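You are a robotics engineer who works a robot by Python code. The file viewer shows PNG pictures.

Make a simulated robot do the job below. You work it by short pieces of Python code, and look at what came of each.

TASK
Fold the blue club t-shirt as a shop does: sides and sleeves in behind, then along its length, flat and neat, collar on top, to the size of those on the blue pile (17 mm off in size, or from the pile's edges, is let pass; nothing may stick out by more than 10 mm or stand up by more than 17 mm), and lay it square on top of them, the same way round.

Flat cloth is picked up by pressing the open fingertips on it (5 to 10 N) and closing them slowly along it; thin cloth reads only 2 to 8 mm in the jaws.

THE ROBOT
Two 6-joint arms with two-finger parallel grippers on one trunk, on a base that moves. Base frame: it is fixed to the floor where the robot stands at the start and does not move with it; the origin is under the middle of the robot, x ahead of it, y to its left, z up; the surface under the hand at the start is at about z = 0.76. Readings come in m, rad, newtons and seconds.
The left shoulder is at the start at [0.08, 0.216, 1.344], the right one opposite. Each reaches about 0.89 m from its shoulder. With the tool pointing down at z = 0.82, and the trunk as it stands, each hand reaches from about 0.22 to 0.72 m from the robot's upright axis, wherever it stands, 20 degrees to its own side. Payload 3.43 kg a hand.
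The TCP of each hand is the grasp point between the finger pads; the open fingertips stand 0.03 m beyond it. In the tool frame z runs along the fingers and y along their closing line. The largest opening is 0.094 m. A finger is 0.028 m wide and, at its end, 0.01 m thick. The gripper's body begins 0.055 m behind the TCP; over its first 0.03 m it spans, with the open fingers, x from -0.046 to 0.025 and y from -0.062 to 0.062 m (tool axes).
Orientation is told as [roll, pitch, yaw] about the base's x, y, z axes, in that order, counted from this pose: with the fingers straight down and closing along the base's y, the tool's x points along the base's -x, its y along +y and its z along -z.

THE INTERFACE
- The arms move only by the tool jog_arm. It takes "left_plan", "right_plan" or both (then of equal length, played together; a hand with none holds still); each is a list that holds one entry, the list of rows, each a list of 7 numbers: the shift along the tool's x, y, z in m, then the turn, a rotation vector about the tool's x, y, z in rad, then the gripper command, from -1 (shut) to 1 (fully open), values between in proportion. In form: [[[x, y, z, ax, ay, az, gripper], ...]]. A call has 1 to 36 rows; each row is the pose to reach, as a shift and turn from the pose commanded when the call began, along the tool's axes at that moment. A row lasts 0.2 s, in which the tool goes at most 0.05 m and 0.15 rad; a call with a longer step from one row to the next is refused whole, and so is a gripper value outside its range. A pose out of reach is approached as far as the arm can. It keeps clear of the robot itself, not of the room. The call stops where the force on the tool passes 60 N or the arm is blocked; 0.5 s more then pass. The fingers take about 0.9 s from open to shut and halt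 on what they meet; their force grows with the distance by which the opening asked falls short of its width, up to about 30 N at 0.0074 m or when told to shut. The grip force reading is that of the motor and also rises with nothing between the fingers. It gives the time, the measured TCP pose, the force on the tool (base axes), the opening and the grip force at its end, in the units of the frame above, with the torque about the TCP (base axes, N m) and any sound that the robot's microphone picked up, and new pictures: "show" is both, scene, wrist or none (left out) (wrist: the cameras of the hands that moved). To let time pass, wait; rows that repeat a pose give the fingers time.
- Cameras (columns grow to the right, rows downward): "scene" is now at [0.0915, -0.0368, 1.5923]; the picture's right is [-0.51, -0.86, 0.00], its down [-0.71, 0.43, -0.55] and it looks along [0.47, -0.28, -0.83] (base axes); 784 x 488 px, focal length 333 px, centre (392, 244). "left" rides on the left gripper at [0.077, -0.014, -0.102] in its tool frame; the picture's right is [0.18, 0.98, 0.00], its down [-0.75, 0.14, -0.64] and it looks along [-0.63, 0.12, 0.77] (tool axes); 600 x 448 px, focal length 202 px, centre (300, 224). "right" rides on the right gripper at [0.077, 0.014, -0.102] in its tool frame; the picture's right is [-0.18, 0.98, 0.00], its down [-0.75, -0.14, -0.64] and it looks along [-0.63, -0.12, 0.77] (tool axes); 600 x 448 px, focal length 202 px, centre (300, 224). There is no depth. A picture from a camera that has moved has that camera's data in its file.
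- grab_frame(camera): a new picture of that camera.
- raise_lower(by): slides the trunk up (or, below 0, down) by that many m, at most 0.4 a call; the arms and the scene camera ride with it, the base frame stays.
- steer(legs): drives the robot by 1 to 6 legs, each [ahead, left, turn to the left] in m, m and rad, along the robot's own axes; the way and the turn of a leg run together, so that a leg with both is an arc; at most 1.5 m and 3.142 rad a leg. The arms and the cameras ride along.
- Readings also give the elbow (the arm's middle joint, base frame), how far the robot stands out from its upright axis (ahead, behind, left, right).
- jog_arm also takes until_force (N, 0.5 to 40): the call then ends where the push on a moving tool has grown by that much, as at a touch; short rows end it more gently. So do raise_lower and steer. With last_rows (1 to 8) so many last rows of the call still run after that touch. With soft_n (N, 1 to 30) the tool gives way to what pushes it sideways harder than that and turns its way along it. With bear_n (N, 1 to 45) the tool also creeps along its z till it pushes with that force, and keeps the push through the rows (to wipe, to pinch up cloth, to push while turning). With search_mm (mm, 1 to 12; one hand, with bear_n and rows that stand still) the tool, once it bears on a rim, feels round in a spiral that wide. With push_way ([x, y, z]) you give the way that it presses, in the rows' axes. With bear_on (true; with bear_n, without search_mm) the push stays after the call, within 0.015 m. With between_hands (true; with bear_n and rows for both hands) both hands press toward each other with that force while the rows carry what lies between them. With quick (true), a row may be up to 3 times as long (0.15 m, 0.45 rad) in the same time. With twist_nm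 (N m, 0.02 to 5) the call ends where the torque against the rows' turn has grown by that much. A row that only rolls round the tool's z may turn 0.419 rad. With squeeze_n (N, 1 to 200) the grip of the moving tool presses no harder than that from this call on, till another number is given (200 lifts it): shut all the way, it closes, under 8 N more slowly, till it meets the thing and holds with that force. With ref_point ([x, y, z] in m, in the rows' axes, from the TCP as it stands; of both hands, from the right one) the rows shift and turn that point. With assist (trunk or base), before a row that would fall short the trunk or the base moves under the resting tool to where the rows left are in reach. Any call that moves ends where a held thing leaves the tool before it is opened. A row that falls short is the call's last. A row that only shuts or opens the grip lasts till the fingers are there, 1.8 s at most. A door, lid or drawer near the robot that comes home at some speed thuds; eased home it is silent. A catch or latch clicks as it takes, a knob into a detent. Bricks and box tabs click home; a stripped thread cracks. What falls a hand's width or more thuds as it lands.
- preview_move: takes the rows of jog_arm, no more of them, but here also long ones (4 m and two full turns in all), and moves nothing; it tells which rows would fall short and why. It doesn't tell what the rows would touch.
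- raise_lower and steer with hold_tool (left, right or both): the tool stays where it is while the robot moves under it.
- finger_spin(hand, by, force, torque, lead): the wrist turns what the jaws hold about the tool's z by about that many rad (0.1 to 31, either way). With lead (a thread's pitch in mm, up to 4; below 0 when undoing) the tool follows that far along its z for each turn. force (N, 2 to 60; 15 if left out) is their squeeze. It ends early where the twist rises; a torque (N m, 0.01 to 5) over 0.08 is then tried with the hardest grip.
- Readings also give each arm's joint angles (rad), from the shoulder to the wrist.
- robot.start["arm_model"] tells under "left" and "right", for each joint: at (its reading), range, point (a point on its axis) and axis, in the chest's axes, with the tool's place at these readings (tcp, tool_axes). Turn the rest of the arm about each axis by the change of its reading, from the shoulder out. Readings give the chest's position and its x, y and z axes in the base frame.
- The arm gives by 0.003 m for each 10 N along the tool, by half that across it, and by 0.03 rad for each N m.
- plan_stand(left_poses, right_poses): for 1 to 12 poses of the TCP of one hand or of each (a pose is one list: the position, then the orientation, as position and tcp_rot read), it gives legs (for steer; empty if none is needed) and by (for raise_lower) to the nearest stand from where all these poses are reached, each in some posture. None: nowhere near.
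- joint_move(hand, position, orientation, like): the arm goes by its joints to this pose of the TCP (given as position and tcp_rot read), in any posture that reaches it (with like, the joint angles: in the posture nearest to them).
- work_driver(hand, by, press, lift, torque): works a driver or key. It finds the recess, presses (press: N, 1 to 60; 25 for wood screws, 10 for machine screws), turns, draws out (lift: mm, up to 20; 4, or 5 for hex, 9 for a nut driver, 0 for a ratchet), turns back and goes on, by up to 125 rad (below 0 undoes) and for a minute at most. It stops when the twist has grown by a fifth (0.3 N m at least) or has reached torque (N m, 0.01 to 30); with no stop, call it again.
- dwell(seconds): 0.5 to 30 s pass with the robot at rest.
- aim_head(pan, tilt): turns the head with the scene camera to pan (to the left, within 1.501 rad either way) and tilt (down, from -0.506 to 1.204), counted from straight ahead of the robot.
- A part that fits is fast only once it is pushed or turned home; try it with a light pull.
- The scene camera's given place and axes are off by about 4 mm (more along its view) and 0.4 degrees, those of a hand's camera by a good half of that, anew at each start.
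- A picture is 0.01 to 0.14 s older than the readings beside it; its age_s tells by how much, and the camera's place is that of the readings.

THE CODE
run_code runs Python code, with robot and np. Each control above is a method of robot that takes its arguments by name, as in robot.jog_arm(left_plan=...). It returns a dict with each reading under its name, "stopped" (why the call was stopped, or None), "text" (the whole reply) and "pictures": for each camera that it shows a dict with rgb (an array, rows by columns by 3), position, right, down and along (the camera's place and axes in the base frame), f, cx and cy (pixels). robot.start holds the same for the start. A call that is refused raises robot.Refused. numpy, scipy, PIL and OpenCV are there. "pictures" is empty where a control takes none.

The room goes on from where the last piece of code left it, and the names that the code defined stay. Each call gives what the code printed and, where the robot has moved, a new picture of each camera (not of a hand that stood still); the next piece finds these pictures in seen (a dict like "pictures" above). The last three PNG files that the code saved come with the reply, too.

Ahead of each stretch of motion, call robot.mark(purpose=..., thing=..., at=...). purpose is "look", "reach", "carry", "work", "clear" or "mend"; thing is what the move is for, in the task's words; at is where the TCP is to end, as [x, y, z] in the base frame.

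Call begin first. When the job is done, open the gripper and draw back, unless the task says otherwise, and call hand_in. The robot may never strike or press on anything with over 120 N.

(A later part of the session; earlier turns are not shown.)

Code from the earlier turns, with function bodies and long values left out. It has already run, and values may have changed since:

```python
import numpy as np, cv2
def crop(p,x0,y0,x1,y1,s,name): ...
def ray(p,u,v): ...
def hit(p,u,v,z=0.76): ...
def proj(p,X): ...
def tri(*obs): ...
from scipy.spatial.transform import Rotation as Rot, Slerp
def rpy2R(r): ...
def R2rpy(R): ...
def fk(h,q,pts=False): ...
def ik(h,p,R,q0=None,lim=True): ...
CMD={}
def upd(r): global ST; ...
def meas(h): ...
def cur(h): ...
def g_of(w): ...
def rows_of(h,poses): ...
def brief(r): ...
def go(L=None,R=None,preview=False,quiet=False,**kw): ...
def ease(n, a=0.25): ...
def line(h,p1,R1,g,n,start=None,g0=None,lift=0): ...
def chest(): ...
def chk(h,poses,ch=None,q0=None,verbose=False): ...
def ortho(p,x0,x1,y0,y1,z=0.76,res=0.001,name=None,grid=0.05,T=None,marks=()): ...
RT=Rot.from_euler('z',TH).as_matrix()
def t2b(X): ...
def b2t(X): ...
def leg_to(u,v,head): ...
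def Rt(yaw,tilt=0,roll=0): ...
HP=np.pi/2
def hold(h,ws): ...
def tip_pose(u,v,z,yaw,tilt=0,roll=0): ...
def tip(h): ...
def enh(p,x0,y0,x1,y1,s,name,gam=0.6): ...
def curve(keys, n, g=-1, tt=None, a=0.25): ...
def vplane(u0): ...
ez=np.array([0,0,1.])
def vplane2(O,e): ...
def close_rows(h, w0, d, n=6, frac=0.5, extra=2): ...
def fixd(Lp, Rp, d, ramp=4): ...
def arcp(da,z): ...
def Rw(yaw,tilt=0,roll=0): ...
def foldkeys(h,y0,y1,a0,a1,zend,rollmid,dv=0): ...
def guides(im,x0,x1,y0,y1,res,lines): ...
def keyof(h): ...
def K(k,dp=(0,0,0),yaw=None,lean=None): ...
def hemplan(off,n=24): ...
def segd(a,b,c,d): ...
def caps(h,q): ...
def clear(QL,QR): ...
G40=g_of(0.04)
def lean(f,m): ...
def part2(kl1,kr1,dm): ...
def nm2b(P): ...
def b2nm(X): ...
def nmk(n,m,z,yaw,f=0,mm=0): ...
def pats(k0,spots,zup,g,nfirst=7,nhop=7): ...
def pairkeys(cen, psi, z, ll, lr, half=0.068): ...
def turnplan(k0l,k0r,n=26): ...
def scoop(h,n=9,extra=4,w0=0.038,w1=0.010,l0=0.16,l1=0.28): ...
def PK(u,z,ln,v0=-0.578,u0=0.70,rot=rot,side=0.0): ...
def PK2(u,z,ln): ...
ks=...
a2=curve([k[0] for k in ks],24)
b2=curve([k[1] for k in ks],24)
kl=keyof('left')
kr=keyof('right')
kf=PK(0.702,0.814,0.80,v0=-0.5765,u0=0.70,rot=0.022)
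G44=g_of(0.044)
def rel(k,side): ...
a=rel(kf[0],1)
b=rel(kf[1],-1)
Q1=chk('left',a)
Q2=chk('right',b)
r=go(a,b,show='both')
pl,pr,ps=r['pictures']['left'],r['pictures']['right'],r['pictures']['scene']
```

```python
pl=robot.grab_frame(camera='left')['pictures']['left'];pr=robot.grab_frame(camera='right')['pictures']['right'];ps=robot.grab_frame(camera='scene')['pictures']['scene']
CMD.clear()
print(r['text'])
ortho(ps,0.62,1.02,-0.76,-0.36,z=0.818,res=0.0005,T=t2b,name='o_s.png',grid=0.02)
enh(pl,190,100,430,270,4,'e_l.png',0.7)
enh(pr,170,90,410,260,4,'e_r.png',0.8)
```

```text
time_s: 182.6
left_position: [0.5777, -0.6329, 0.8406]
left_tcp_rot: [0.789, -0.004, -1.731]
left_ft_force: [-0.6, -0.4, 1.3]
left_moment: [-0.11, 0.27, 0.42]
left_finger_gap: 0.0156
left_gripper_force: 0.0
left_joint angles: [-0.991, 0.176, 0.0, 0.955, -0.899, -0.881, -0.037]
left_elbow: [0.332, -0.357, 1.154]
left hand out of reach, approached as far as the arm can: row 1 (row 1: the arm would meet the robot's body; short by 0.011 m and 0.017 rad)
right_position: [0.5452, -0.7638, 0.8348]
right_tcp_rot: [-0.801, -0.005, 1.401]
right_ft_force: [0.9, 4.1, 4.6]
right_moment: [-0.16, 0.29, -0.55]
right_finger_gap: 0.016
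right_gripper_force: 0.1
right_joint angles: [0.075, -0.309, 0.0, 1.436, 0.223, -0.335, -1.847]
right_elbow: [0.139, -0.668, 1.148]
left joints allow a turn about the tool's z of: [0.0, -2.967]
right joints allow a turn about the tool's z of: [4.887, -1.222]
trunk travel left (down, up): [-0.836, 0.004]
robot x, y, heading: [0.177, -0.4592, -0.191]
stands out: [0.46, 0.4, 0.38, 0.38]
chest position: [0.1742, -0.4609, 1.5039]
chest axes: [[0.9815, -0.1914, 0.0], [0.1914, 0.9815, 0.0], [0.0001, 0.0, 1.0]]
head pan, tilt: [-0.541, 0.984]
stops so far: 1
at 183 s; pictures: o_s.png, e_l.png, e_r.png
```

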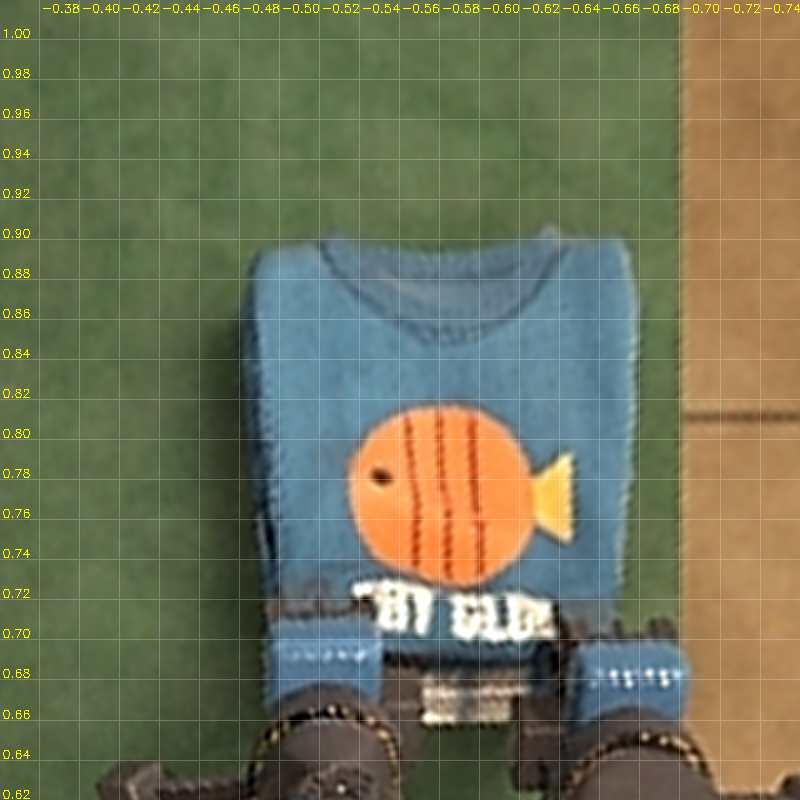

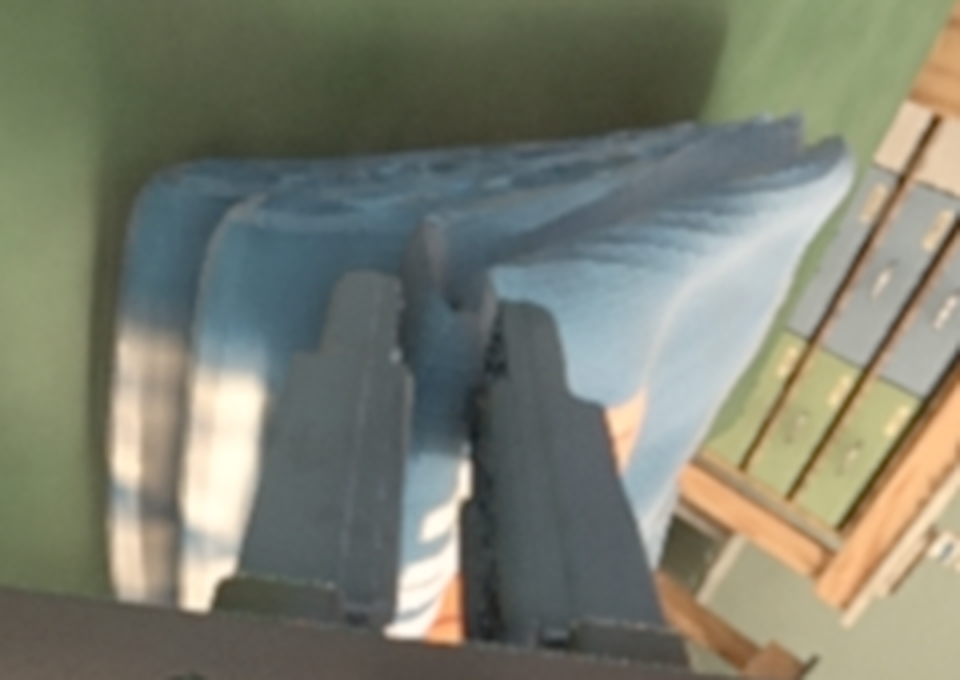

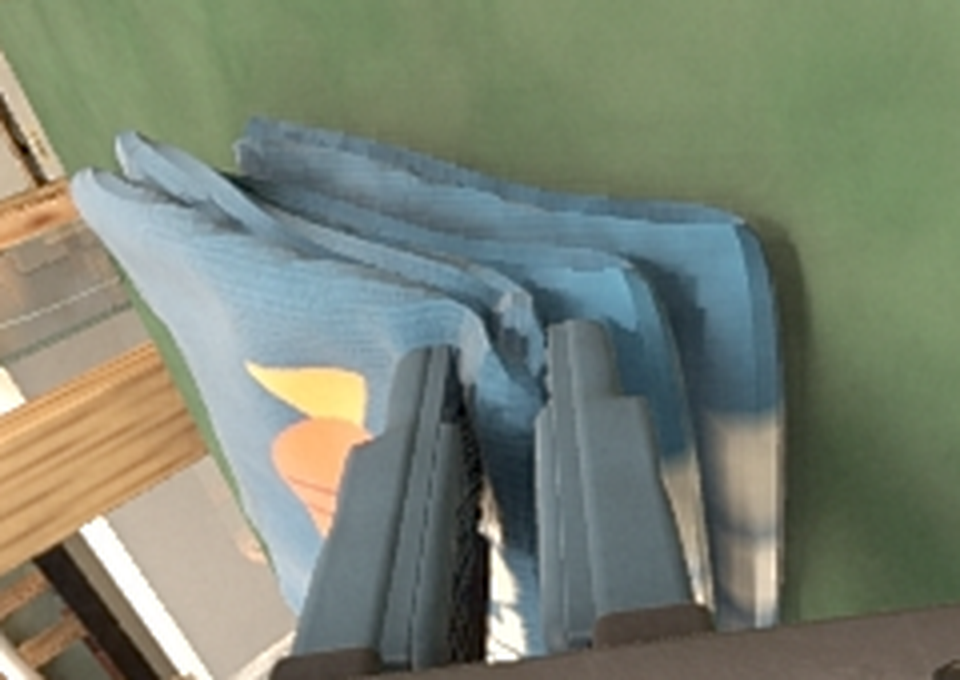

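```python
kl=keyof('left'); kr=keyof('right')
def pv(L=None,R=None):
    a={}
    if L is not None:a['left_plan']=[rows_of('left',L)]
    if R is not None:a['right_plan']=[rows_of('right',R)]
    return robot.preview_move(**a)['text']
def roty(k,ang,dp=(0,0,0),g=-1):
    p,R=tip_pose(*k);t=p+0.03*R[:,2]+RT@np.array(dp,float)
    R2=R@Rot.from_rotvec([0,ang,0]).as_matrix()
    return (t-0.03*R2[:,2],R2,g)
for ang in (-0.25,-0.12,0.12,0.25):
    ps_=[roty(kl,ang),roty(kf[0],ang),roty(kf[0],ang,(-0.012,0,0.015)),roty(kf[0],ang,(-0.045,0,0.032)),roty(kf[0],ang,(-0.065,0.012,0.08))]
    print(ang,np.round(RT.T@ps_[0][1][:,2],2),pv(ps_))
for ln in (0.7,0.6):
    k=K(kf[0],[0,0,0],lean=(ln,0.02))
    print(ln,pv([roty(k,0),roty(k,0,(-0.012,0,0.015)),roty(k,0,(-0.045,0,0.032)),roty(k,0,(-0.065,0.012,0.08))]))
```

```text
-0.25 [ 0.7  -0.23 -0.68] every row is in reach
-0.12 [ 0.71 -0.1  -0.7 ] left hand would fall short: row 3, 4, 5 (row 3: the arm would meet the robot's body; short by 0.005 m and 0.0 rad; no clear posture reaches the last pose from here; it does with the base -0.1 m ahead and 0.0 to the left; it does with the tool turned by [0.07, 0.244, -0.017] rad about the base axes; with assist the robot looks for a place from which the rows are in reach)
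0.12 [ 0.7   0.14 -0.7 ] left hand would fall short: row 1, 2, 3, 4, 5 (row 1: the arm would meet the robot's body; short by 0.004 m and 0.122 rad; no clear posture reaches the last pose from here; it does with the base -0.1 m ahead and 0.0 to the left; it does with the tool turned by [0.035, 0.524, 0.052] rad about the base axes; with assist the robot looks for a place from which the rows are in reach)
0.25 [ 0.68  0.27 -0.68] left hand would fall short: row 1, 2, 3, 4, 5 (row 1: the arm would meet the robot's body; short by 0.007 m and 0.244 rad; no clear posture reaches the last pose from here; it does with the base -0.1 m ahead and 0.0 to the left; it does with the tool turned by [-0.367, 0.07, -0.384] rad about the base axes; with assist the robot looks for a place from which the rows are in reach)
0.7 left hand would fall short: row 2, 3, 4 (row 2: the arm would meet the robot's body; short by 0.008 m and 0.0 rad; no clear posture reaches the last pose from here; it does with the base -0.1 m ahead and 0.0 to the left; it does with the tool turned by [0.052, 0.262, 0.0] rad about the base axes; with assist the robot looks for a place from which the rows are in reach)
0.6 left hand would fall short: row 3, 4 (row 3: the arm would meet the robot's body; short by 0.022 m and 0.0 rad; no clear posture reaches the last pose from here; it does with the base -0.1 m ahead and 0.0 to the left; it does with the tool turned by [0.052, 0.262, 0.0] rad about the base axes; with assist the robot looks for a place from which the rows are in reach)
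at 183 s; pictures: scene
```

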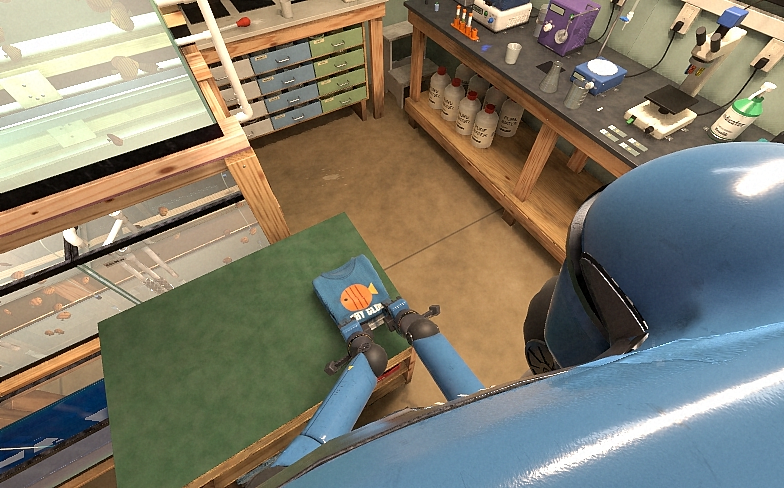

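```python
robot.mark(purpose="mend",thing="folded blue club t-shirt, square on the pile",at=[float(x) for x in t2b([0.68,-0.505,0.838])])
G16=g_of(0.016);G19=g_of(0.0195)
kr2=K(kr,[0,0,0.002])
a=[roty(kl,-0.03,g=G19),roty(kl,-0.11,g=G19),roty(kl,-0.20,g=G19),roty(kl,-0.26,g=G19),roty(kl,-0.26,g=-1),roty(kl,-0.26,g=-1)]
b=[(*tip_pose(*kr2),G16)]*4+[(*tip_pose(*kr2),-1)]*2
for s in (0.2,0.55,0.87,1.0):
    a.append(roty(kl,-0.26+0.04*s,(-0.009*s,0.002*s,-0.003*s)))
    b.append((*tip_pose(*K(kr2,[0,0.002*s,0],yaw=kr2[3]+0.015*s)),-1))
t=pv(a,b);print(t)
assert t.startswith('every')
r=go(a,b,show='both')
print(keyof('left'),keyof('right'))
pl=robot.grab_frame(camera='left')['pictures']['left'];pr=robot.grab_frame(camera='right')['pictures']['right'];ps=robot.grab_frame(camera='scene')['pictures']['scene']
ortho(ps,0.62,1.02,-0.76,-0.36,z=0.818,res=0.0005,T=t2b,name='o_s.png',grid=0.02)
```

```text
every row is in reach
t 186.1 stopped: None
left [0.5709, -0.6229, 0.8374] [0.808, -0.161, -1.894] F [1.5, -1.0, 1.8] gap 0.008 gf 14.1
right [0.5462, -0.7627, 0.8368] [-0.796, 0.002, 1.408] F [-0.7, 2.1, 1.7] gap 0.008 gf 13.3
left joints allow a turn about the tool's z of: [2.793, -3.142] | right joints allow a turn about the tool's z of: [4.887, -1.222] | robot x, y, heading: [0.177, -0.4592, -0.191] | chest position: [0.1743, -0.461, 1.5039] | stops so far: 1
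[ 0.70084718 -0.50794435  0.8169397  -1.63204815  0.78783351 -0.22845621] [ 0.70377618 -0.64317034  0.81581293  1.60184088  0.79568445  0.0224806 ]
at 186 s; pictures: scene, right, left, o_s.png
```

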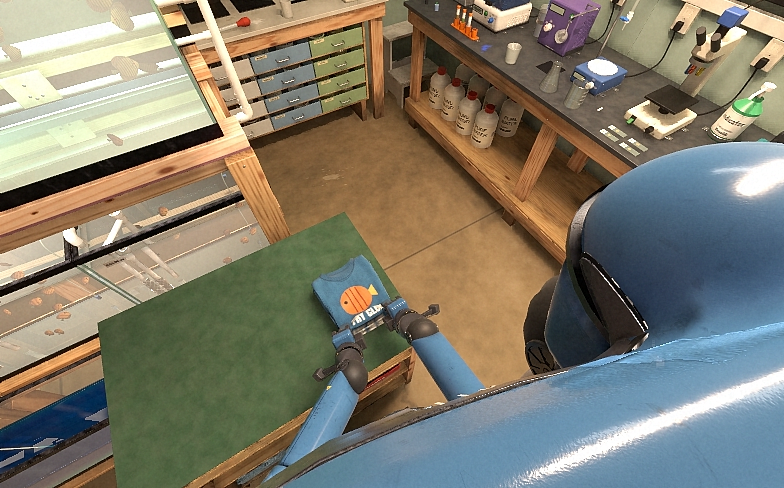

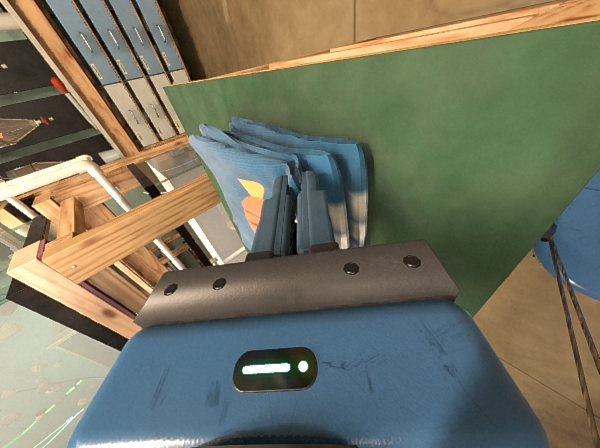

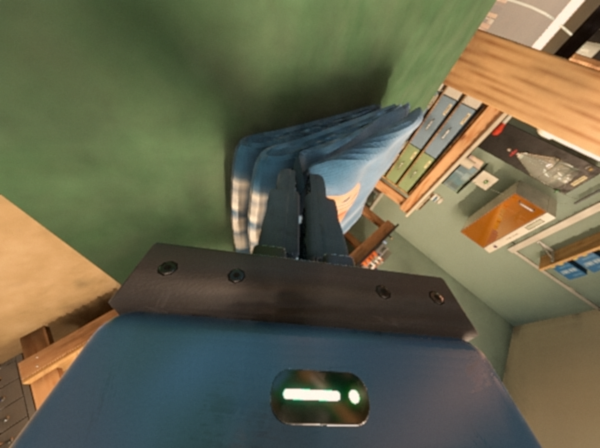

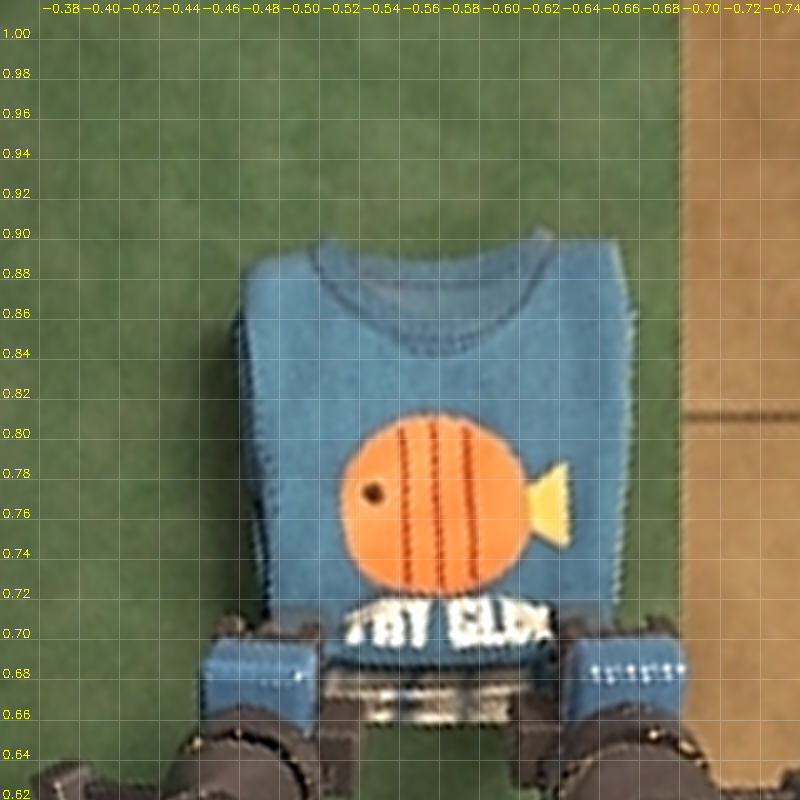

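```python
robot.mark(purpose="clear",thing="folded blue club t-shirt",at=[float(x) for x in t2b([0.61,-0.576,0.91])])
kl=keyof('left'); kr=keyof('right')
def rel(k,back,lean_end):
    up=np.array([np.cos(0.8),0,np.sin(0.8)])
    k2=K(k,0.015*up)
    rows=[(*tip_pose(*K(k,0.001*up)),g_of(0.016)),(*tip_pose(*K(k,0.006*up)),g_of(0.026)),(*tip_pose(*K(k,0.011*up)),g_of(0.036)),(*tip_pose(*k2),G44),(*tip_pose(*k2),G44)]
    rows+=curve([k2,K(k2,[-0.022,back*0.25,0.005]),K(k2,[-0.05,back*0.6,0.022]),K(k2,[-0.068,back,0.07],lean=lean_end)],11,g=G44)
    return rows
a=rel(kl,0.025,(0.68,-0.25));b=rel(kr,-0.012,(0.68,0.0))
Q1=chk('left',a);Q2=chk('right',b);clear(Q1,Q2)
t=pv(a,b);print(t)
assert t.startswith('every')
r=go(a,b,show='both')
print(keyof('left'),keyof('right'))
pl=robot.grab_frame(camera='left')['pictures']['left'];pr=robot.grab_frame(camera='right')['pictures']['right'];ps=robot.grab_frame(camera='scene')['pictures']['scene']
ortho(ps,0.62,1.02,-0.76,-0.36,z=0.818,res=0.0005,T=t2b,name='o_s.png',grid=0.02)
```

```text
left worst 0.0 max dq 0.07 step 0.015 0.031 q end [-0.96 -0.2   1.67 -0.5  -0.91 -0.47]
right worst 0.0 max dq 0.08 step 0.015 0.033 q end [ 0.13 -0.51  1.91  0.12 -0.73 -1.79]
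clearance [0.055, 0.055, 0.055, 0.055, 0.055, 0.057, 0.06, 0.066, 0.071, 0.076, 0.08, 0.084, 0.087, 0.09, 0.092, 0.092] ('body', 'body')
every row is in reach
t 189.9 stopped: None
left [0.5205, -0.5874, 0.9201] [0.709, -0.188, -1.892] F [1.0, -1.4, 0.7] gap 0.0437 gf 0.1
right [0.4903, -0.7639, 0.9202] [-0.677, 0.016, 1.402] F [0.5, 2.1, 3.0] gap 0.0437 gf 0.0
left joints allow a turn about the tool's z of: [2.443, -3.491] | right joints allow a turn about the tool's z of: [4.712, -1.222] | robot x, y, heading: [0.177, -0.4592, -0.191] | chest position: [0.1742, -0.4609, 1.5039] | stops so far: 1
[ 0.64232956 -0.48337787  0.89773081 -1.62923696  0.68688666 -0.24508884] [ 0.64651311 -0.65559451  0.89681933  1.60063291  0.67715298  0.00291145]
at 190 s; pictures: scene, right, left, o_s.png
```

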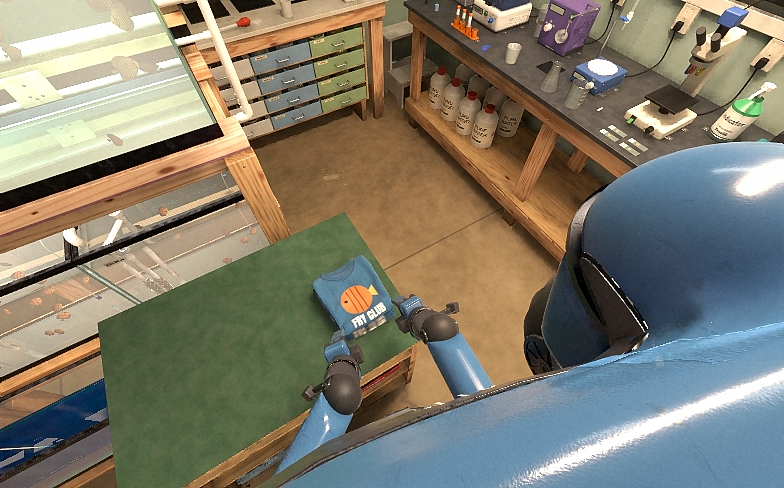

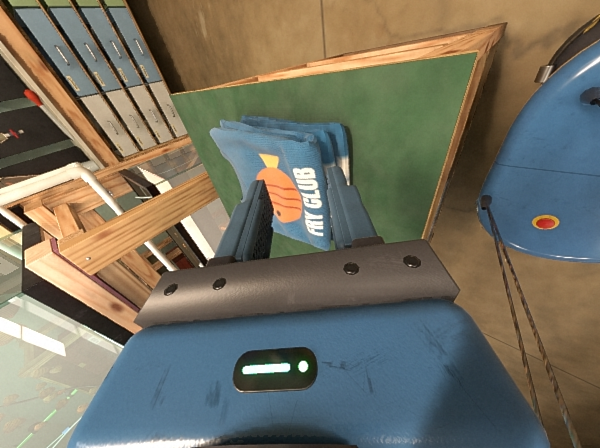

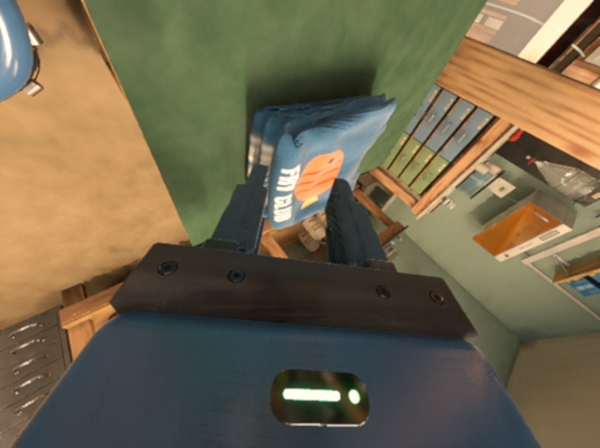

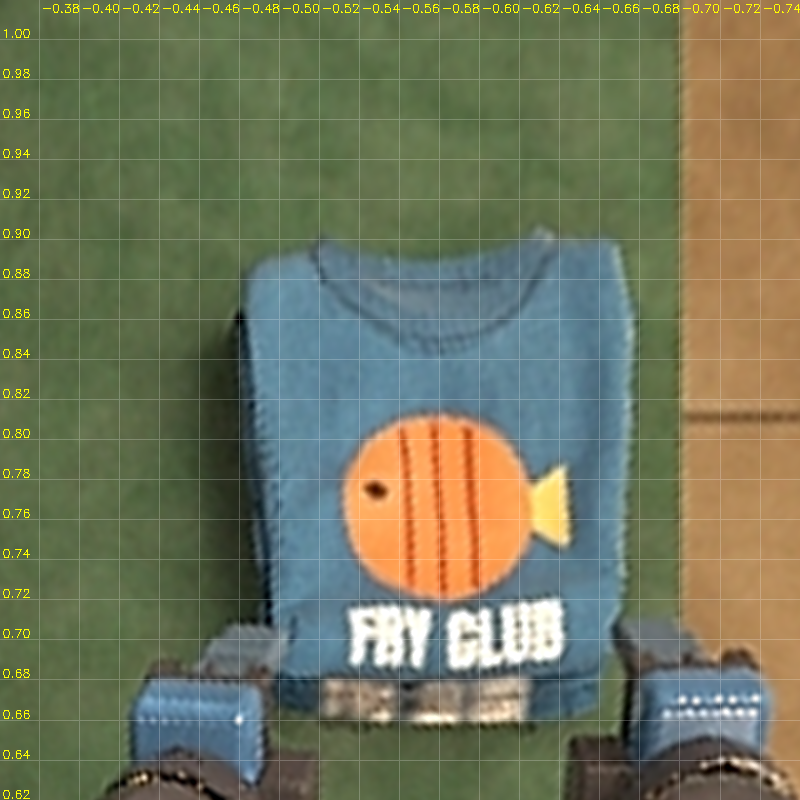

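```python
for p in (pl,pr,ps): print(np.round(b2t(p['position']),3))
enh(pl,235,80,415,240,6,'e_l.png',0.7)
enh(pr,195,100,375,260,6,'e_r.png',0.9)
enh(ps,300,240,420,350,9,'e_s.png',0.9)
```

```text
[ 0.559 -0.38   0.973]
[ 0.554 -0.733  0.992]
[ 0.351 -0.456  1.753]
at 190 s; pictures: e_l.png, e_r.png, e_s.png
```

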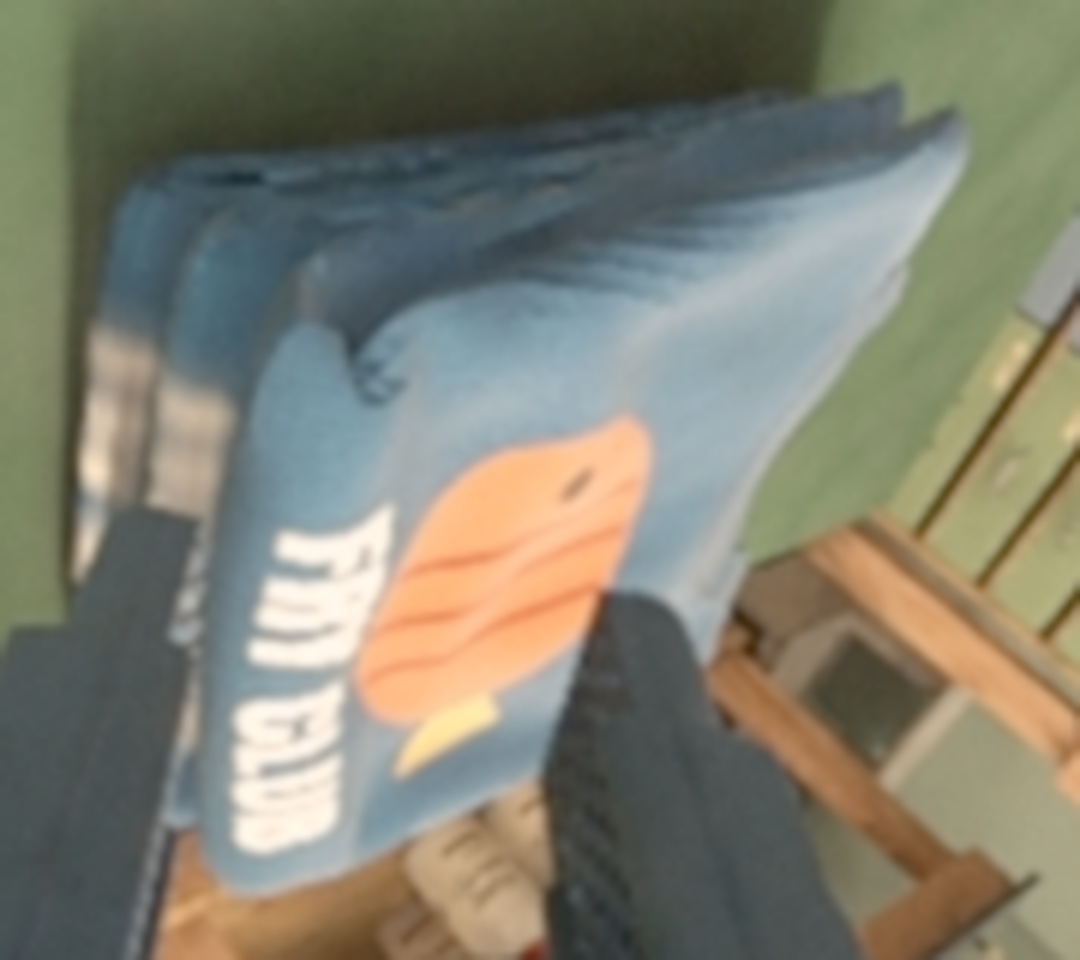

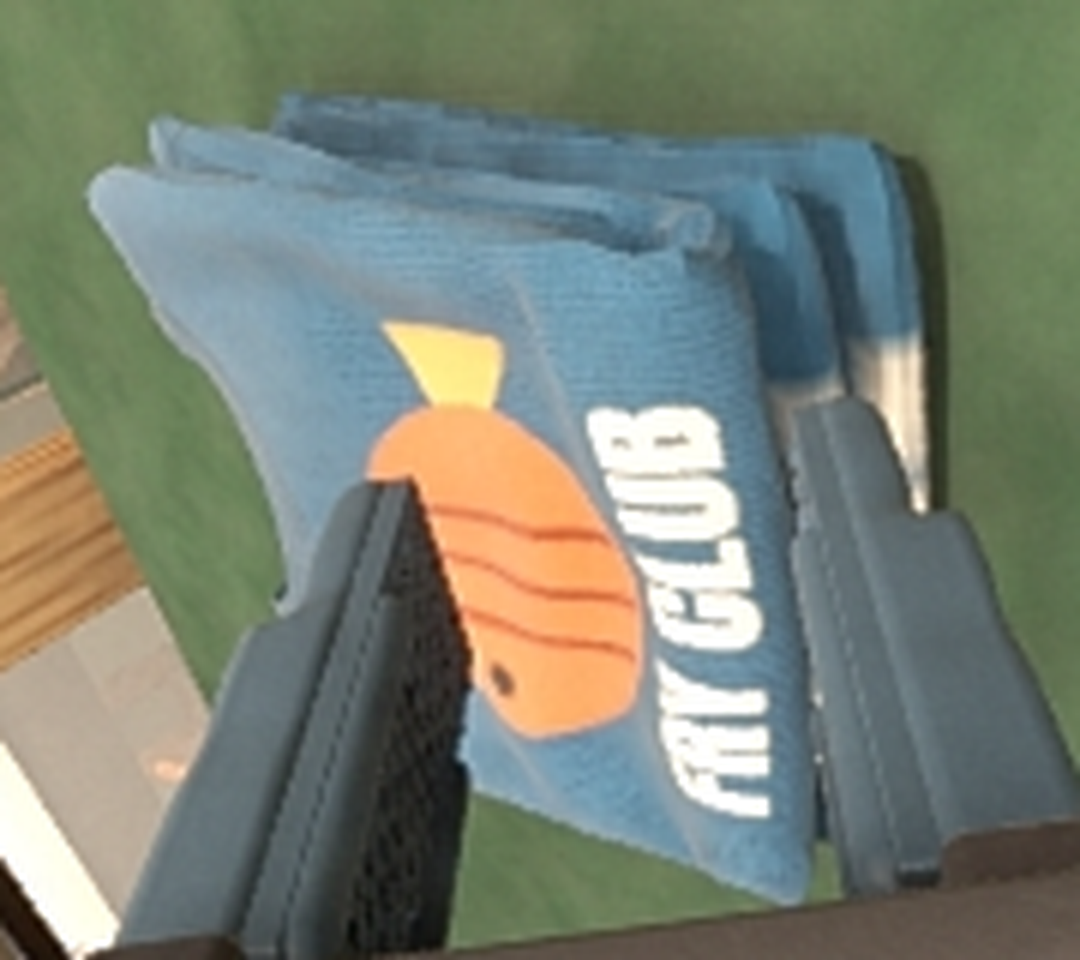

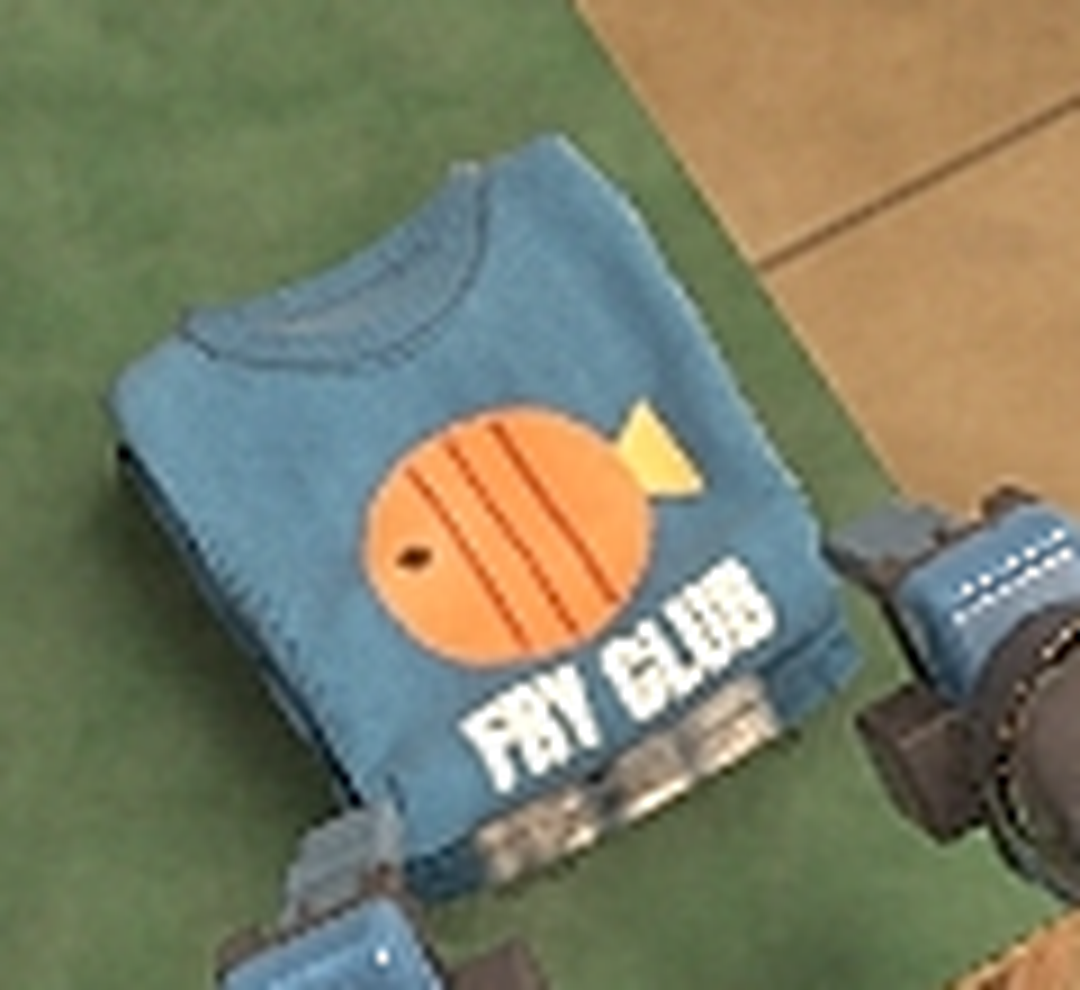

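```python
Lx=lambda x,y:(pl,235+x/6-0.5,80+y/6-0.5)
Rx=lambda x,y:(pr,195+x/6-0.5,100+y/6-0.5)
Sx=lambda x,y:(ps,300+x/9-0.5,240+y/9-0.5)
pts={'eye':[Lx(578,484),Rx(500,680),Sx(413,557)],
'tail near':[Lx(397,778),Rx(503,338),Sx(703,490)],
'tail far':[Lx(498,715),Rx(382,322),Sx(643,400)],
'F top':[Lx(392,507),Rx(700,812),Sx(458,718)],
'F bot':[Lx(278,538),Rx(770,815),Sx(497,792)],
'B top':[Lx(335,835),Rx(590,412),Sx(742,562)],
'B bot':[Lx(240,850),Rx(715,408),Sx(778,635)],
'C bot':[Lx(238,705),Rx(748,645),Sx(635,718)],
'stripe1 near':[Lx(398,574),Rx(632,657),Sx(527,648)],
'stripe3 near':[Lx(378,673),Rx(598,537),Sx(615,600)],
'Rshoulder':[Rx(95,180),Sx(555,138)],
'Lshoulder':[Lx(962,125),Sx(115,395)],
'Lcollar':[Lx(908,268),Sx(190,318)],
'Rcollar':[Lx(742,550),Rx(155,310),Sx(462,163)],
'near R corner':[Lx(225,885),Rx(735,240),Sx(838,615)],
'near L corner':[Lx(300,320),Rx(800,900),Sx(410,860)],
}
for k,o in pts.items():
    X,e=tri(*o);s=''
    if len(o)==3: s=np.round(b2t(tri(*o[:2])[0]),3)
    print(k,np.round(b2t(X),3),s,[x.tolist() for x in e])
```

```text
eye [ 0.772 -0.544  0.827] [ 0.77  -0.543  0.827] [[1.3, 0.9], [0.2, -1.1], [-0.3, 0.7]]
tail near [ 0.745 -0.641  0.823] [ 0.744 -0.64   0.823] [[1.0, 0.1], [-0.2, -0.9], [0.1, 0.6]]
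tail far [ 0.787 -0.639  0.82 ] [ 0.786 -0.638  0.82 ] [[1.0, 0.7], [0.3, -1.6], [-0.4, 0.7]]
F top [ 0.708 -0.53   0.831] [ 0.705 -0.527  0.831] [[1.6, 1.3], [-2.4, -2.1], [-0.1, 2.3]]
F bot [ 0.685 -0.533  0.826] [ 0.684 -0.532  0.826] [[2.5, 0.3], [0.4, -0.8], [0.2, 0.8]]
B top [ 0.712 -0.636  0.835] [ 0.711 -0.634  0.835] [[0.5, 0.6], [-0.2, -1.4], [-0.4, 0.6]]
B bot [ 0.687 -0.636  0.826] [ 0.687 -0.635  0.826] [[0.7, 0.3], [0.5, -0.7], [-0.1, 0.3]]
C bot [ 0.685 -0.582  0.824] [ 0.684 -0.581  0.824] [[3.3, 0.5], [1.8, -1.1], [0.1, 0.8]]
stripe1 near [ 0.727 -0.563  0.82 ] [ 0.726 -0.561  0.82 ] [[1.4, 1.1], [0.4, -1.3], [-0.4, 0.8]]
stripe3 near [ 0.729 -0.596  0.82 ] [ 0.729 -0.594  0.82 ] [[1.0, 1.1], [1.3, -1.2], [-0.6, 0.2]]
Rshoulder [ 0.898 -0.664  0.82 ]  [[-0.9, -0.7], [-0.2, 0.4]]
Lshoulder [ 0.891 -0.483  0.81 ]  [[-1.6, 1.8], [-0.9, 0.1]]
Lcollar [ 0.905 -0.52   0.81 ]  [[-0.5, 0.4], [-0.3, -0.0]]
Rcollar [ 0.911 -0.627  0.809] [ 0.907 -0.623  0.809] [[1.3, 1.6], [-0.3, -3.0], [-1.4, 1.4]]
near R corner [ 0.688 -0.661  0.817] [ 0.688 -0.662  0.818] [[-1.1, -0.5], [-0.9, 1.5], [0.4, -0.5]]
near L corner [ 0.686 -0.496  0.818] [ 0.686 -0.492  0.817] [[-0.5, 3.6], [0.1, -1.3], [-1.4, 0.6]]
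at 190 s; pictures: none, as the robot has not moved
```

```python
def avg(cam,n=6):
    P=[robot.grab_frame(camera=cam)['pictures'][cam] for i in range(n)]
    p=dict(P[0]);p['rgb']=np.mean([x['rgb'].astype(float) for x in P],0).round().astype(np.uint8);return p
pl,pr,ps=avg('left'),avg('right'),avg('scene')
from scipy.ndimage import map_coordinates as mc
def samp(p,X):
    uv=np.array([proj(p,t2b(x)) for x in X])
    return np.stack([mc(p['rgb'][:,:,c].astype(float),[uv[:,1],uv[:,0]],order=1) for c in range(3)],1)
def edge_v(p,u,z,v_in,v_out):
    vs=np.linspace(v_out,v_in,161);c=samp(p,[[u,v,z] for v in vs]);s=(c[:,2]-c[:,1])/(c.sum(1)+1)
    th=(np.median(s[:15])+np.median(s[-15:]))/2;i=np.argmax(s>th);return vs[i]
for u in np.arange(0.72,0.895,0.02):
    print(round(u,2),'L',round(edge_v(ps,u,0.81,-0.51,-0.46),4),'R',round(edge_v(ps,u,0.818,-0.65,-0.695),4))
ortho(pr,0.66,0.94,-0.72,-0.58,z=0.818,res=0.00025,T=t2b,name='o_r.png',grid=0.01)
ortho(ps,0.66,0.94,-0.72,-0.58,z=0.818,res=0.00025,T=t2b,name='o_s.png',grid=0.01)
ortho(pl,0.66,0.94,-0.56,-0.42,z=0.81,res=0.00025,T=t2b,name='o_l.png',grid=0.01)
```

```text
0.72 L -0.4888 R -0.6705
0.74 L -0.4881 R -0.6719
0.76 L -0.4853 R -0.6725
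0.78 L -0.4841 R -0.6733
0.8 L -0.4806 R -0.6745
0.82 L -0.48 R -0.6759
0.84 L -0.4781 R -0.6762
0.86 L -0.4784 R -0.6767
0.88 L -0.4816 R -0.6725
at 190 s; pictures: o_r.png, o_s.png, o_l.png
```

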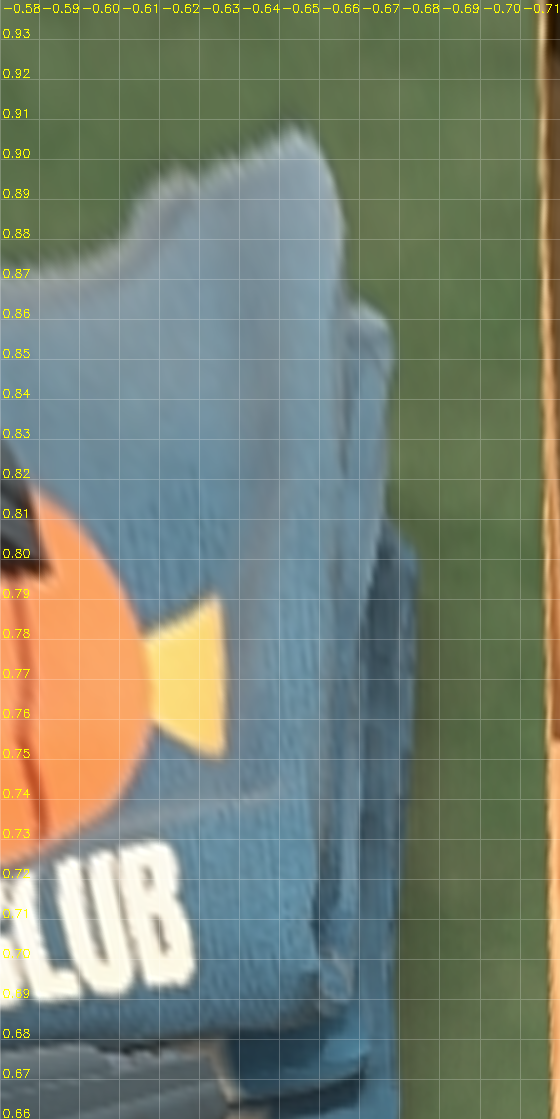

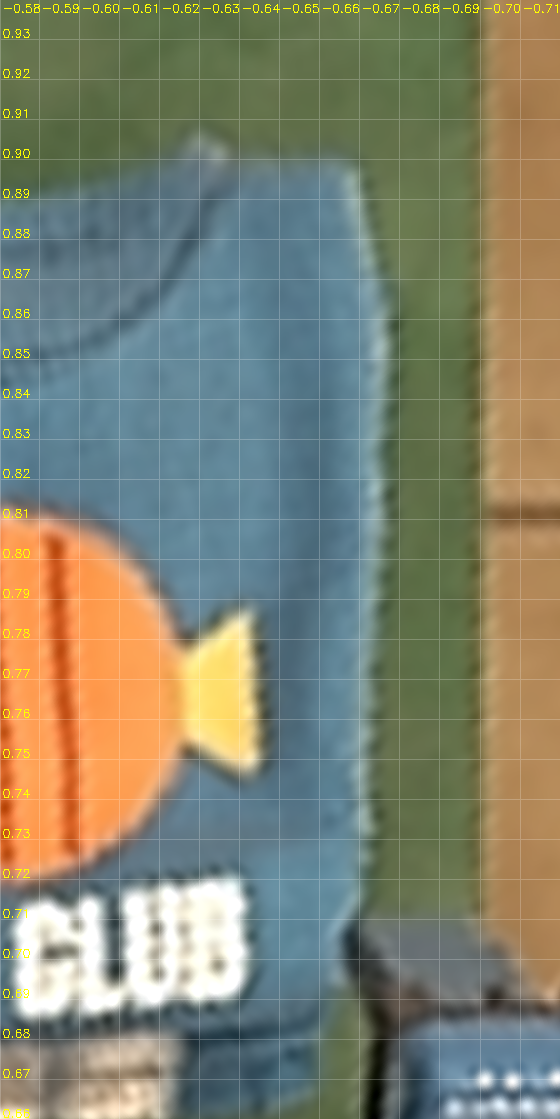

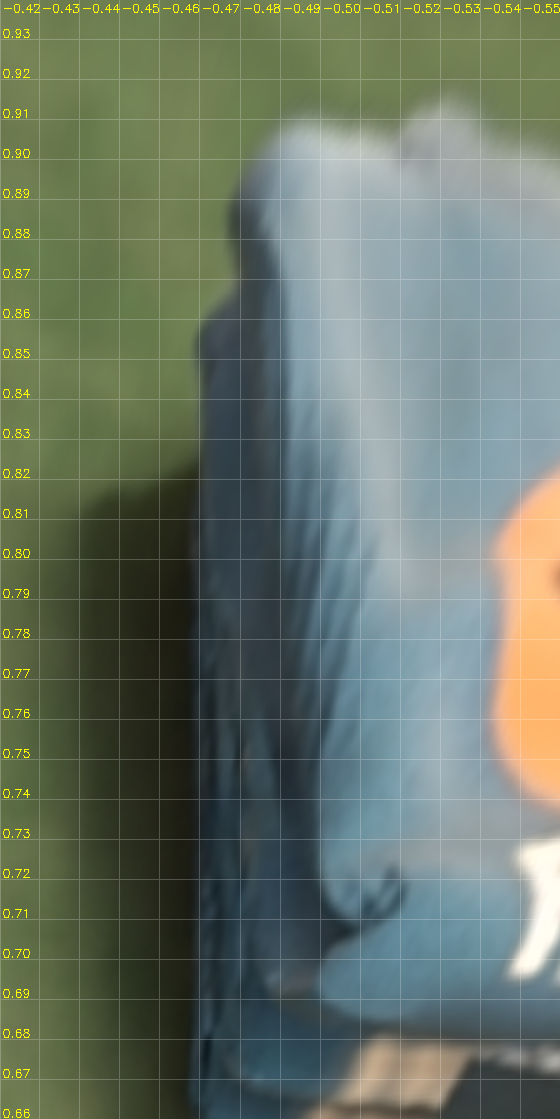

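```python
def orange(p,X):
    c=samp(p,X);return (c[:,0]-c[:,2])/(c.sum(1)+1)
cen=np.array([0.766,-0.578]);o_s=b2t(ps['position'])
for ang in range(0,360,20):
    d=np.array([np.cos(np.radians(ang)),np.sin(np.radians(ang))])
    rs=np.linspace(0.03,0.056,105);s=orange(ps,[[*(cen+r_*d),0.818] for r_ in rs]);r0=rs[np.argmax(s<0.05)]
    X0=np.array([*(cen+r0*d),0.818]);out=[]
    for p in (pl,pr):
        zs=np.linspace(0.805,0.845,81);X=[o_s+(X0-o_s)*(z-o_s[2])/(0.818-o_s[2])+[-0.0025,0.004,0] for z in zs]
        s=orange(p,X)>0.05;i=np.nonzero(s[1:]!=s[:-1])[0];out.append(np.round(zs[i],3).tolist())
    print(ang,np.round(X0[:2],3),out)
```

```text
0 [ 0.816 -0.578] [[0.82], [0.807]]
20 [ 0.813 -0.561] [[0.818], [0.812]]
40 [ 0.805 -0.545] [[], [0.83]]
60 [ 0.791 -0.534] [[0.826, 0.832], [0.825]]
80 [ 0.774 -0.53 ] [[0.828], [0.83]]
100 [ 0.758 -0.532] [[0.825], [0.824]]
120 [ 0.743 -0.538] [[0.819], [0.818]]
140 [ 0.731 -0.548] [[0.818], []]
160 [ 0.723 -0.563] [[0.819], []]
180 [ 0.72  -0.578] [[0.818], [0.831]]
200 [ 0.721 -0.594] [[0.814, 0.837], [0.824]]
220 [ 0.729 -0.609] [[0.827, 0.84], [0.824]]
240 [ 0.742 -0.62 ] [[0.825, 0.826, 0.839], [0.822]]
260 [ 0.761 -0.608] [[0.844], []]
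280 [ 0.771 -0.608] [[0.836], []]
300 [ 0.791 -0.622] [[0.825], [0.814, 0.826]]
320 [ 0.805 -0.611] [[0.829], [0.822, 0.83]]
340 [ 0.814 -0.595] [[0.824], [0.824]]
at 190 s; pictures: none, as the robot has not moved
```

```python
kl=keyof('left'); kr=keyof('right')
G82=g_of(0.082)
sL=np.array([0.742,-0.516,0.805,-HP+0.03,0.07,-0.04]);sR=np.array([0.746,-0.642,0.805,HP+0.03,0.07,0.02])
def appr(k,s,n,g0,g1):
    m=(k+s)/2;m[2]=0.892
    return curve([k,m,K(s,[0,0,0.045]),s],n,g=[g0,(g0+g1)/2,g1,g1],tt=[0,0.36,0.72,1])
a=appr(kl,sL,15,G44,G82);b=appr(kr,sR,15,G44,G82)
a+=[a[-1]]*2;b+=[b[-1]]*2
Q1=chk('left',a);Q2=chk('right',b);clear(Q1,Q2)
def lowest(poses):
    out=[]
    for p,R,g in poses:
        w=(g+1)/2*0.094/2+0.01
        P=[b2t(p+0.03*R[:,2]+sy*w*R[:,1]+sx*0.014*R[:,0]) for sy in(-1,1) for sx in(-1,1)]
        q=min(P,key=lambda x:x[2]);out.append(np.round(q[[0,2]],3).tolist())
    return out
print(lowest(a));print(lowest(b))
t=pv(a,b);print(t)
```

```text
left worst 0.0 max dq 0.18 step 0.02 0.097 q end [-0.67  0.57  0.52 -0.01 -1.01 -0.87]
right worst 0.0 max dq 0.13 step 0.02 0.09 q end [ 0.03  0.15  1.18  0.02 -1.26 -1.64]
clearance [0.09, 0.086, 0.08, 0.073, 0.066, 0.059, 0.05, 0.04, 0.033, 0.028, 0.028, 0.028, 0.028, 0.028, 0.028, 0.028, 0.028] ('body', 'body')
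[[0.622, 0.875], [0.626, 0.875], [0.632, 0.875], [0.64, 0.875], [0.648, 0.875], [0.656, 0.875], [0.666, 0.872], [0.678, 0.866], [0.687, 0.858], [0.691, 0.848], [0.691, 0.837], [0.691, 0.824], [0.691, 0.813], [0.691, 0.805], [0.691, 0.801], [0.691, 0.801], [0.691, 0.801]]
[[0.624, 0.877], [0.628, 0.877], [0.635, 0.877], [0.643, 0.877], [0.651, 0.877], [0.66, 0.877], [0.671, 0.874], [0.682, 0.867], [0.692, 0.859], [0.696, 0.848], [0.696, 0.837], [0.696, 0.824], [0.696, 0.813], [0.696, 0.805], [0.696, 0.801], [0.696, 0.801], [0.696, 0.801]]
every row is in reach
at 190 s; pictures: scene
```

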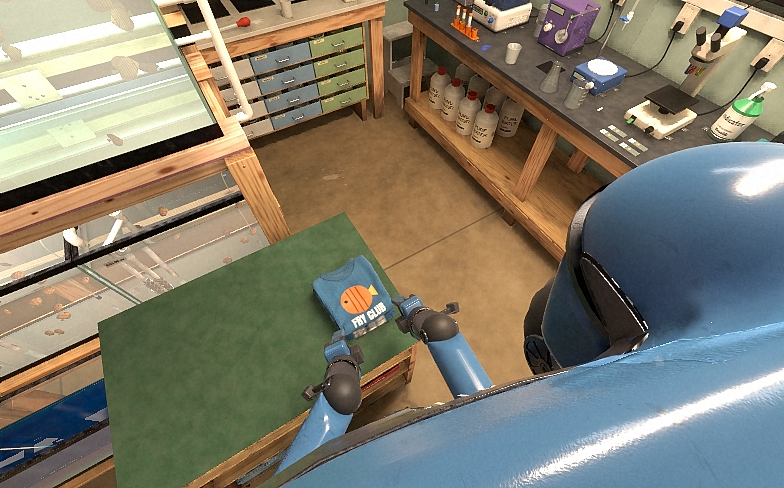

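```python
robot.mark(purpose="work",thing="folded blue club t-shirt: pat it flat",at=[float(x) for x in t2b([0.742,-0.58,0.835])])
r=go(a,b,show='both')
print(keyof('left'),keyof('right'))
pl=robot.grab_frame(camera='left')['pictures']['left'];pr=robot.grab_frame(camera='right')['pictures']['right'];ps=robot.grab_frame(camera='scene')['pictures']['scene']
```

```text
t 193.4 stopped: None
left [0.6216, -0.647, 0.8424] [0.054, -0.04, -1.731] F [-8.5, 3.0, 15.6] gap 0.0817 gf 3.4
right [0.6016, -0.7725, 0.8416] [-0.052, -0.016, 1.409] F [-4.5, 1.8, 15.2] gap 0.0817 gf 2.7
left joints allow a turn about the tool's z of: [2.094, -3.84] | right joints allow a turn about the tool's z of: [4.538, -1.222] | robot x, y, heading: [0.1765, -0.4591, -0.192] | chest position: [0.1671, -0.4587, 1.5042] | stops so far: 1
[ 0.73581375 -0.5169061   0.81246769 -1.53691959  0.05529569 -0.03816846] [ 0.74014245 -0.64224011  0.81164439  1.6015839   0.05147817  0.01760019]
at 193 s; pictures: scene, right, left
```

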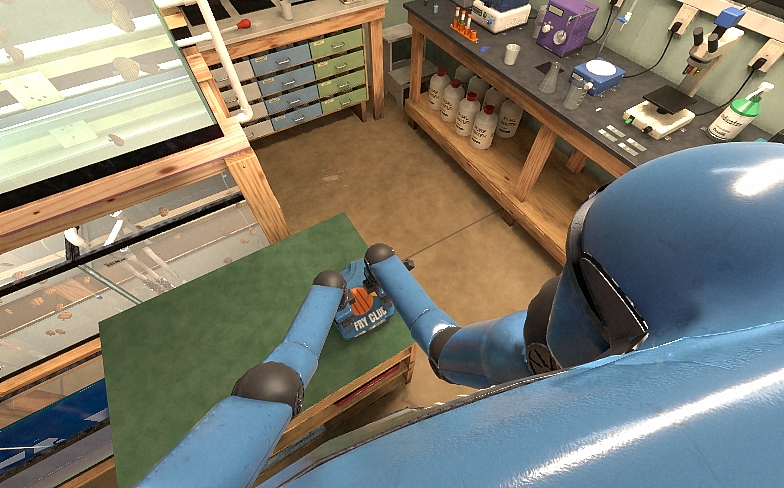

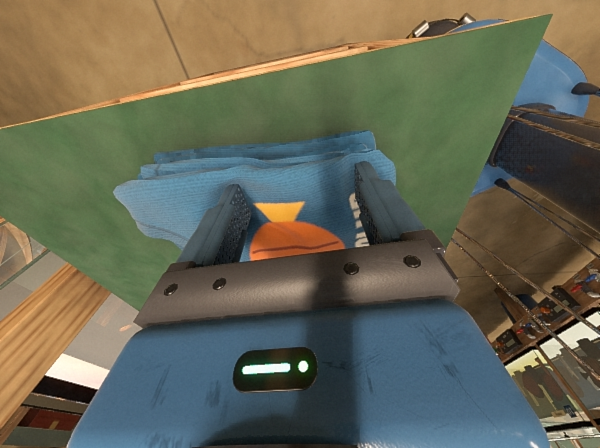

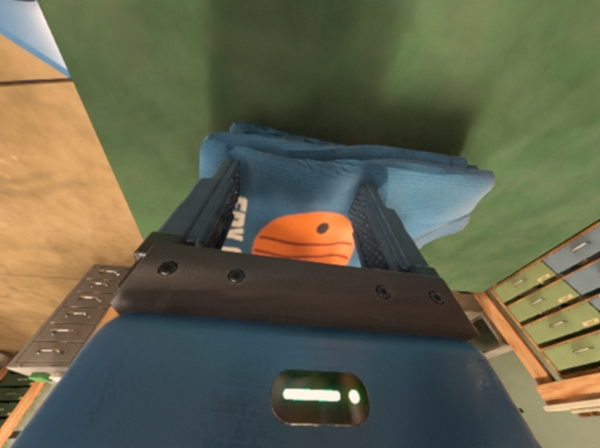

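```python
CMD['left']=tip_pose(*sL);CMD['right']=tip_pose(*sR)
kl=K(sL,[0,0,0.004]);kr=K(sR,[0,0,0.004])
s1=np.array([0.744,-0.602,0.8095,HP+0.03,0.05,0.02]);s2=np.array([0.743,-0.559,0.8095,HP+0.03,0.05,0.02])
hL=np.array([0.835,-0.44,0.925,-HP+0.03,0.12,-0.05]);hR=np.array([0.838,-0.70,0.925,HP+0.03,0.05,0.03])
def hop(k,s,zup,n,g):
    a_=K(k,(zup-0.008-k[2])*ez);b_=K(s,(zup-0.008-s[2])*ez);mid=(a_+b_)/2;mid[2]=zup+0.003
    o=curve([k,a_,mid,b_,s],n,g=g);return o+[o[-1]]*2
b=hop(kr,s1,0.85,10,G82)+hop(s1,s2,0.85,9,G82)+curve([s2,K(s2,[0,0,0.04]),np.array([0.79,-0.63,0.90,HP+0.03,0.05,0.02]),hR],12,g=[G82,G82,G44,G40])
a=curve([kl,K(kl,[0,0.002,0.035]),np.array([0.765,-0.455,0.885,-HP+0.03,0.1,-0.05]),hL],14,g=[G82,G82,G44,G40],tt=[0,0.2,0.55,1],a=0.18)
a+=[a[-1]]*(len(b)-len(a))
print(len(a))
Q1=chk('left',a);Q2=chk('right',b);clear(Q1,Q2)
t=pv(a,b);print(t)
```

```text
35
left worst 0.0 max dq 0.12 step 0.022 0.01 q end [-0.44  0.51  1.02 -0.   -1.4  -1.1 ]
right worst 0.0 max dq 0.08 step 0.028 0.007 q end [ 0.15  0.42  1.17  0.04 -1.55 -1.75]
clearance [0.028, 0.029, 0.03, 0.029, 0.03, 0.036, 0.05, 0.063, 0.069, 0.072, 0.074, 0.078, 0.082, 0.086, 0.082, 0.067, 0.052, 0.046, 0.047, 0.044, 0.043, 0.043, 0.043, 0.044, 0.047, 0.04, 0.041, 0.054, 0.073, 0.092, 0.109, 0.127, 0.146, 0.158, 0.164] ('body', 'body')
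every row is in reach
at 196 s; pictures: scene
```

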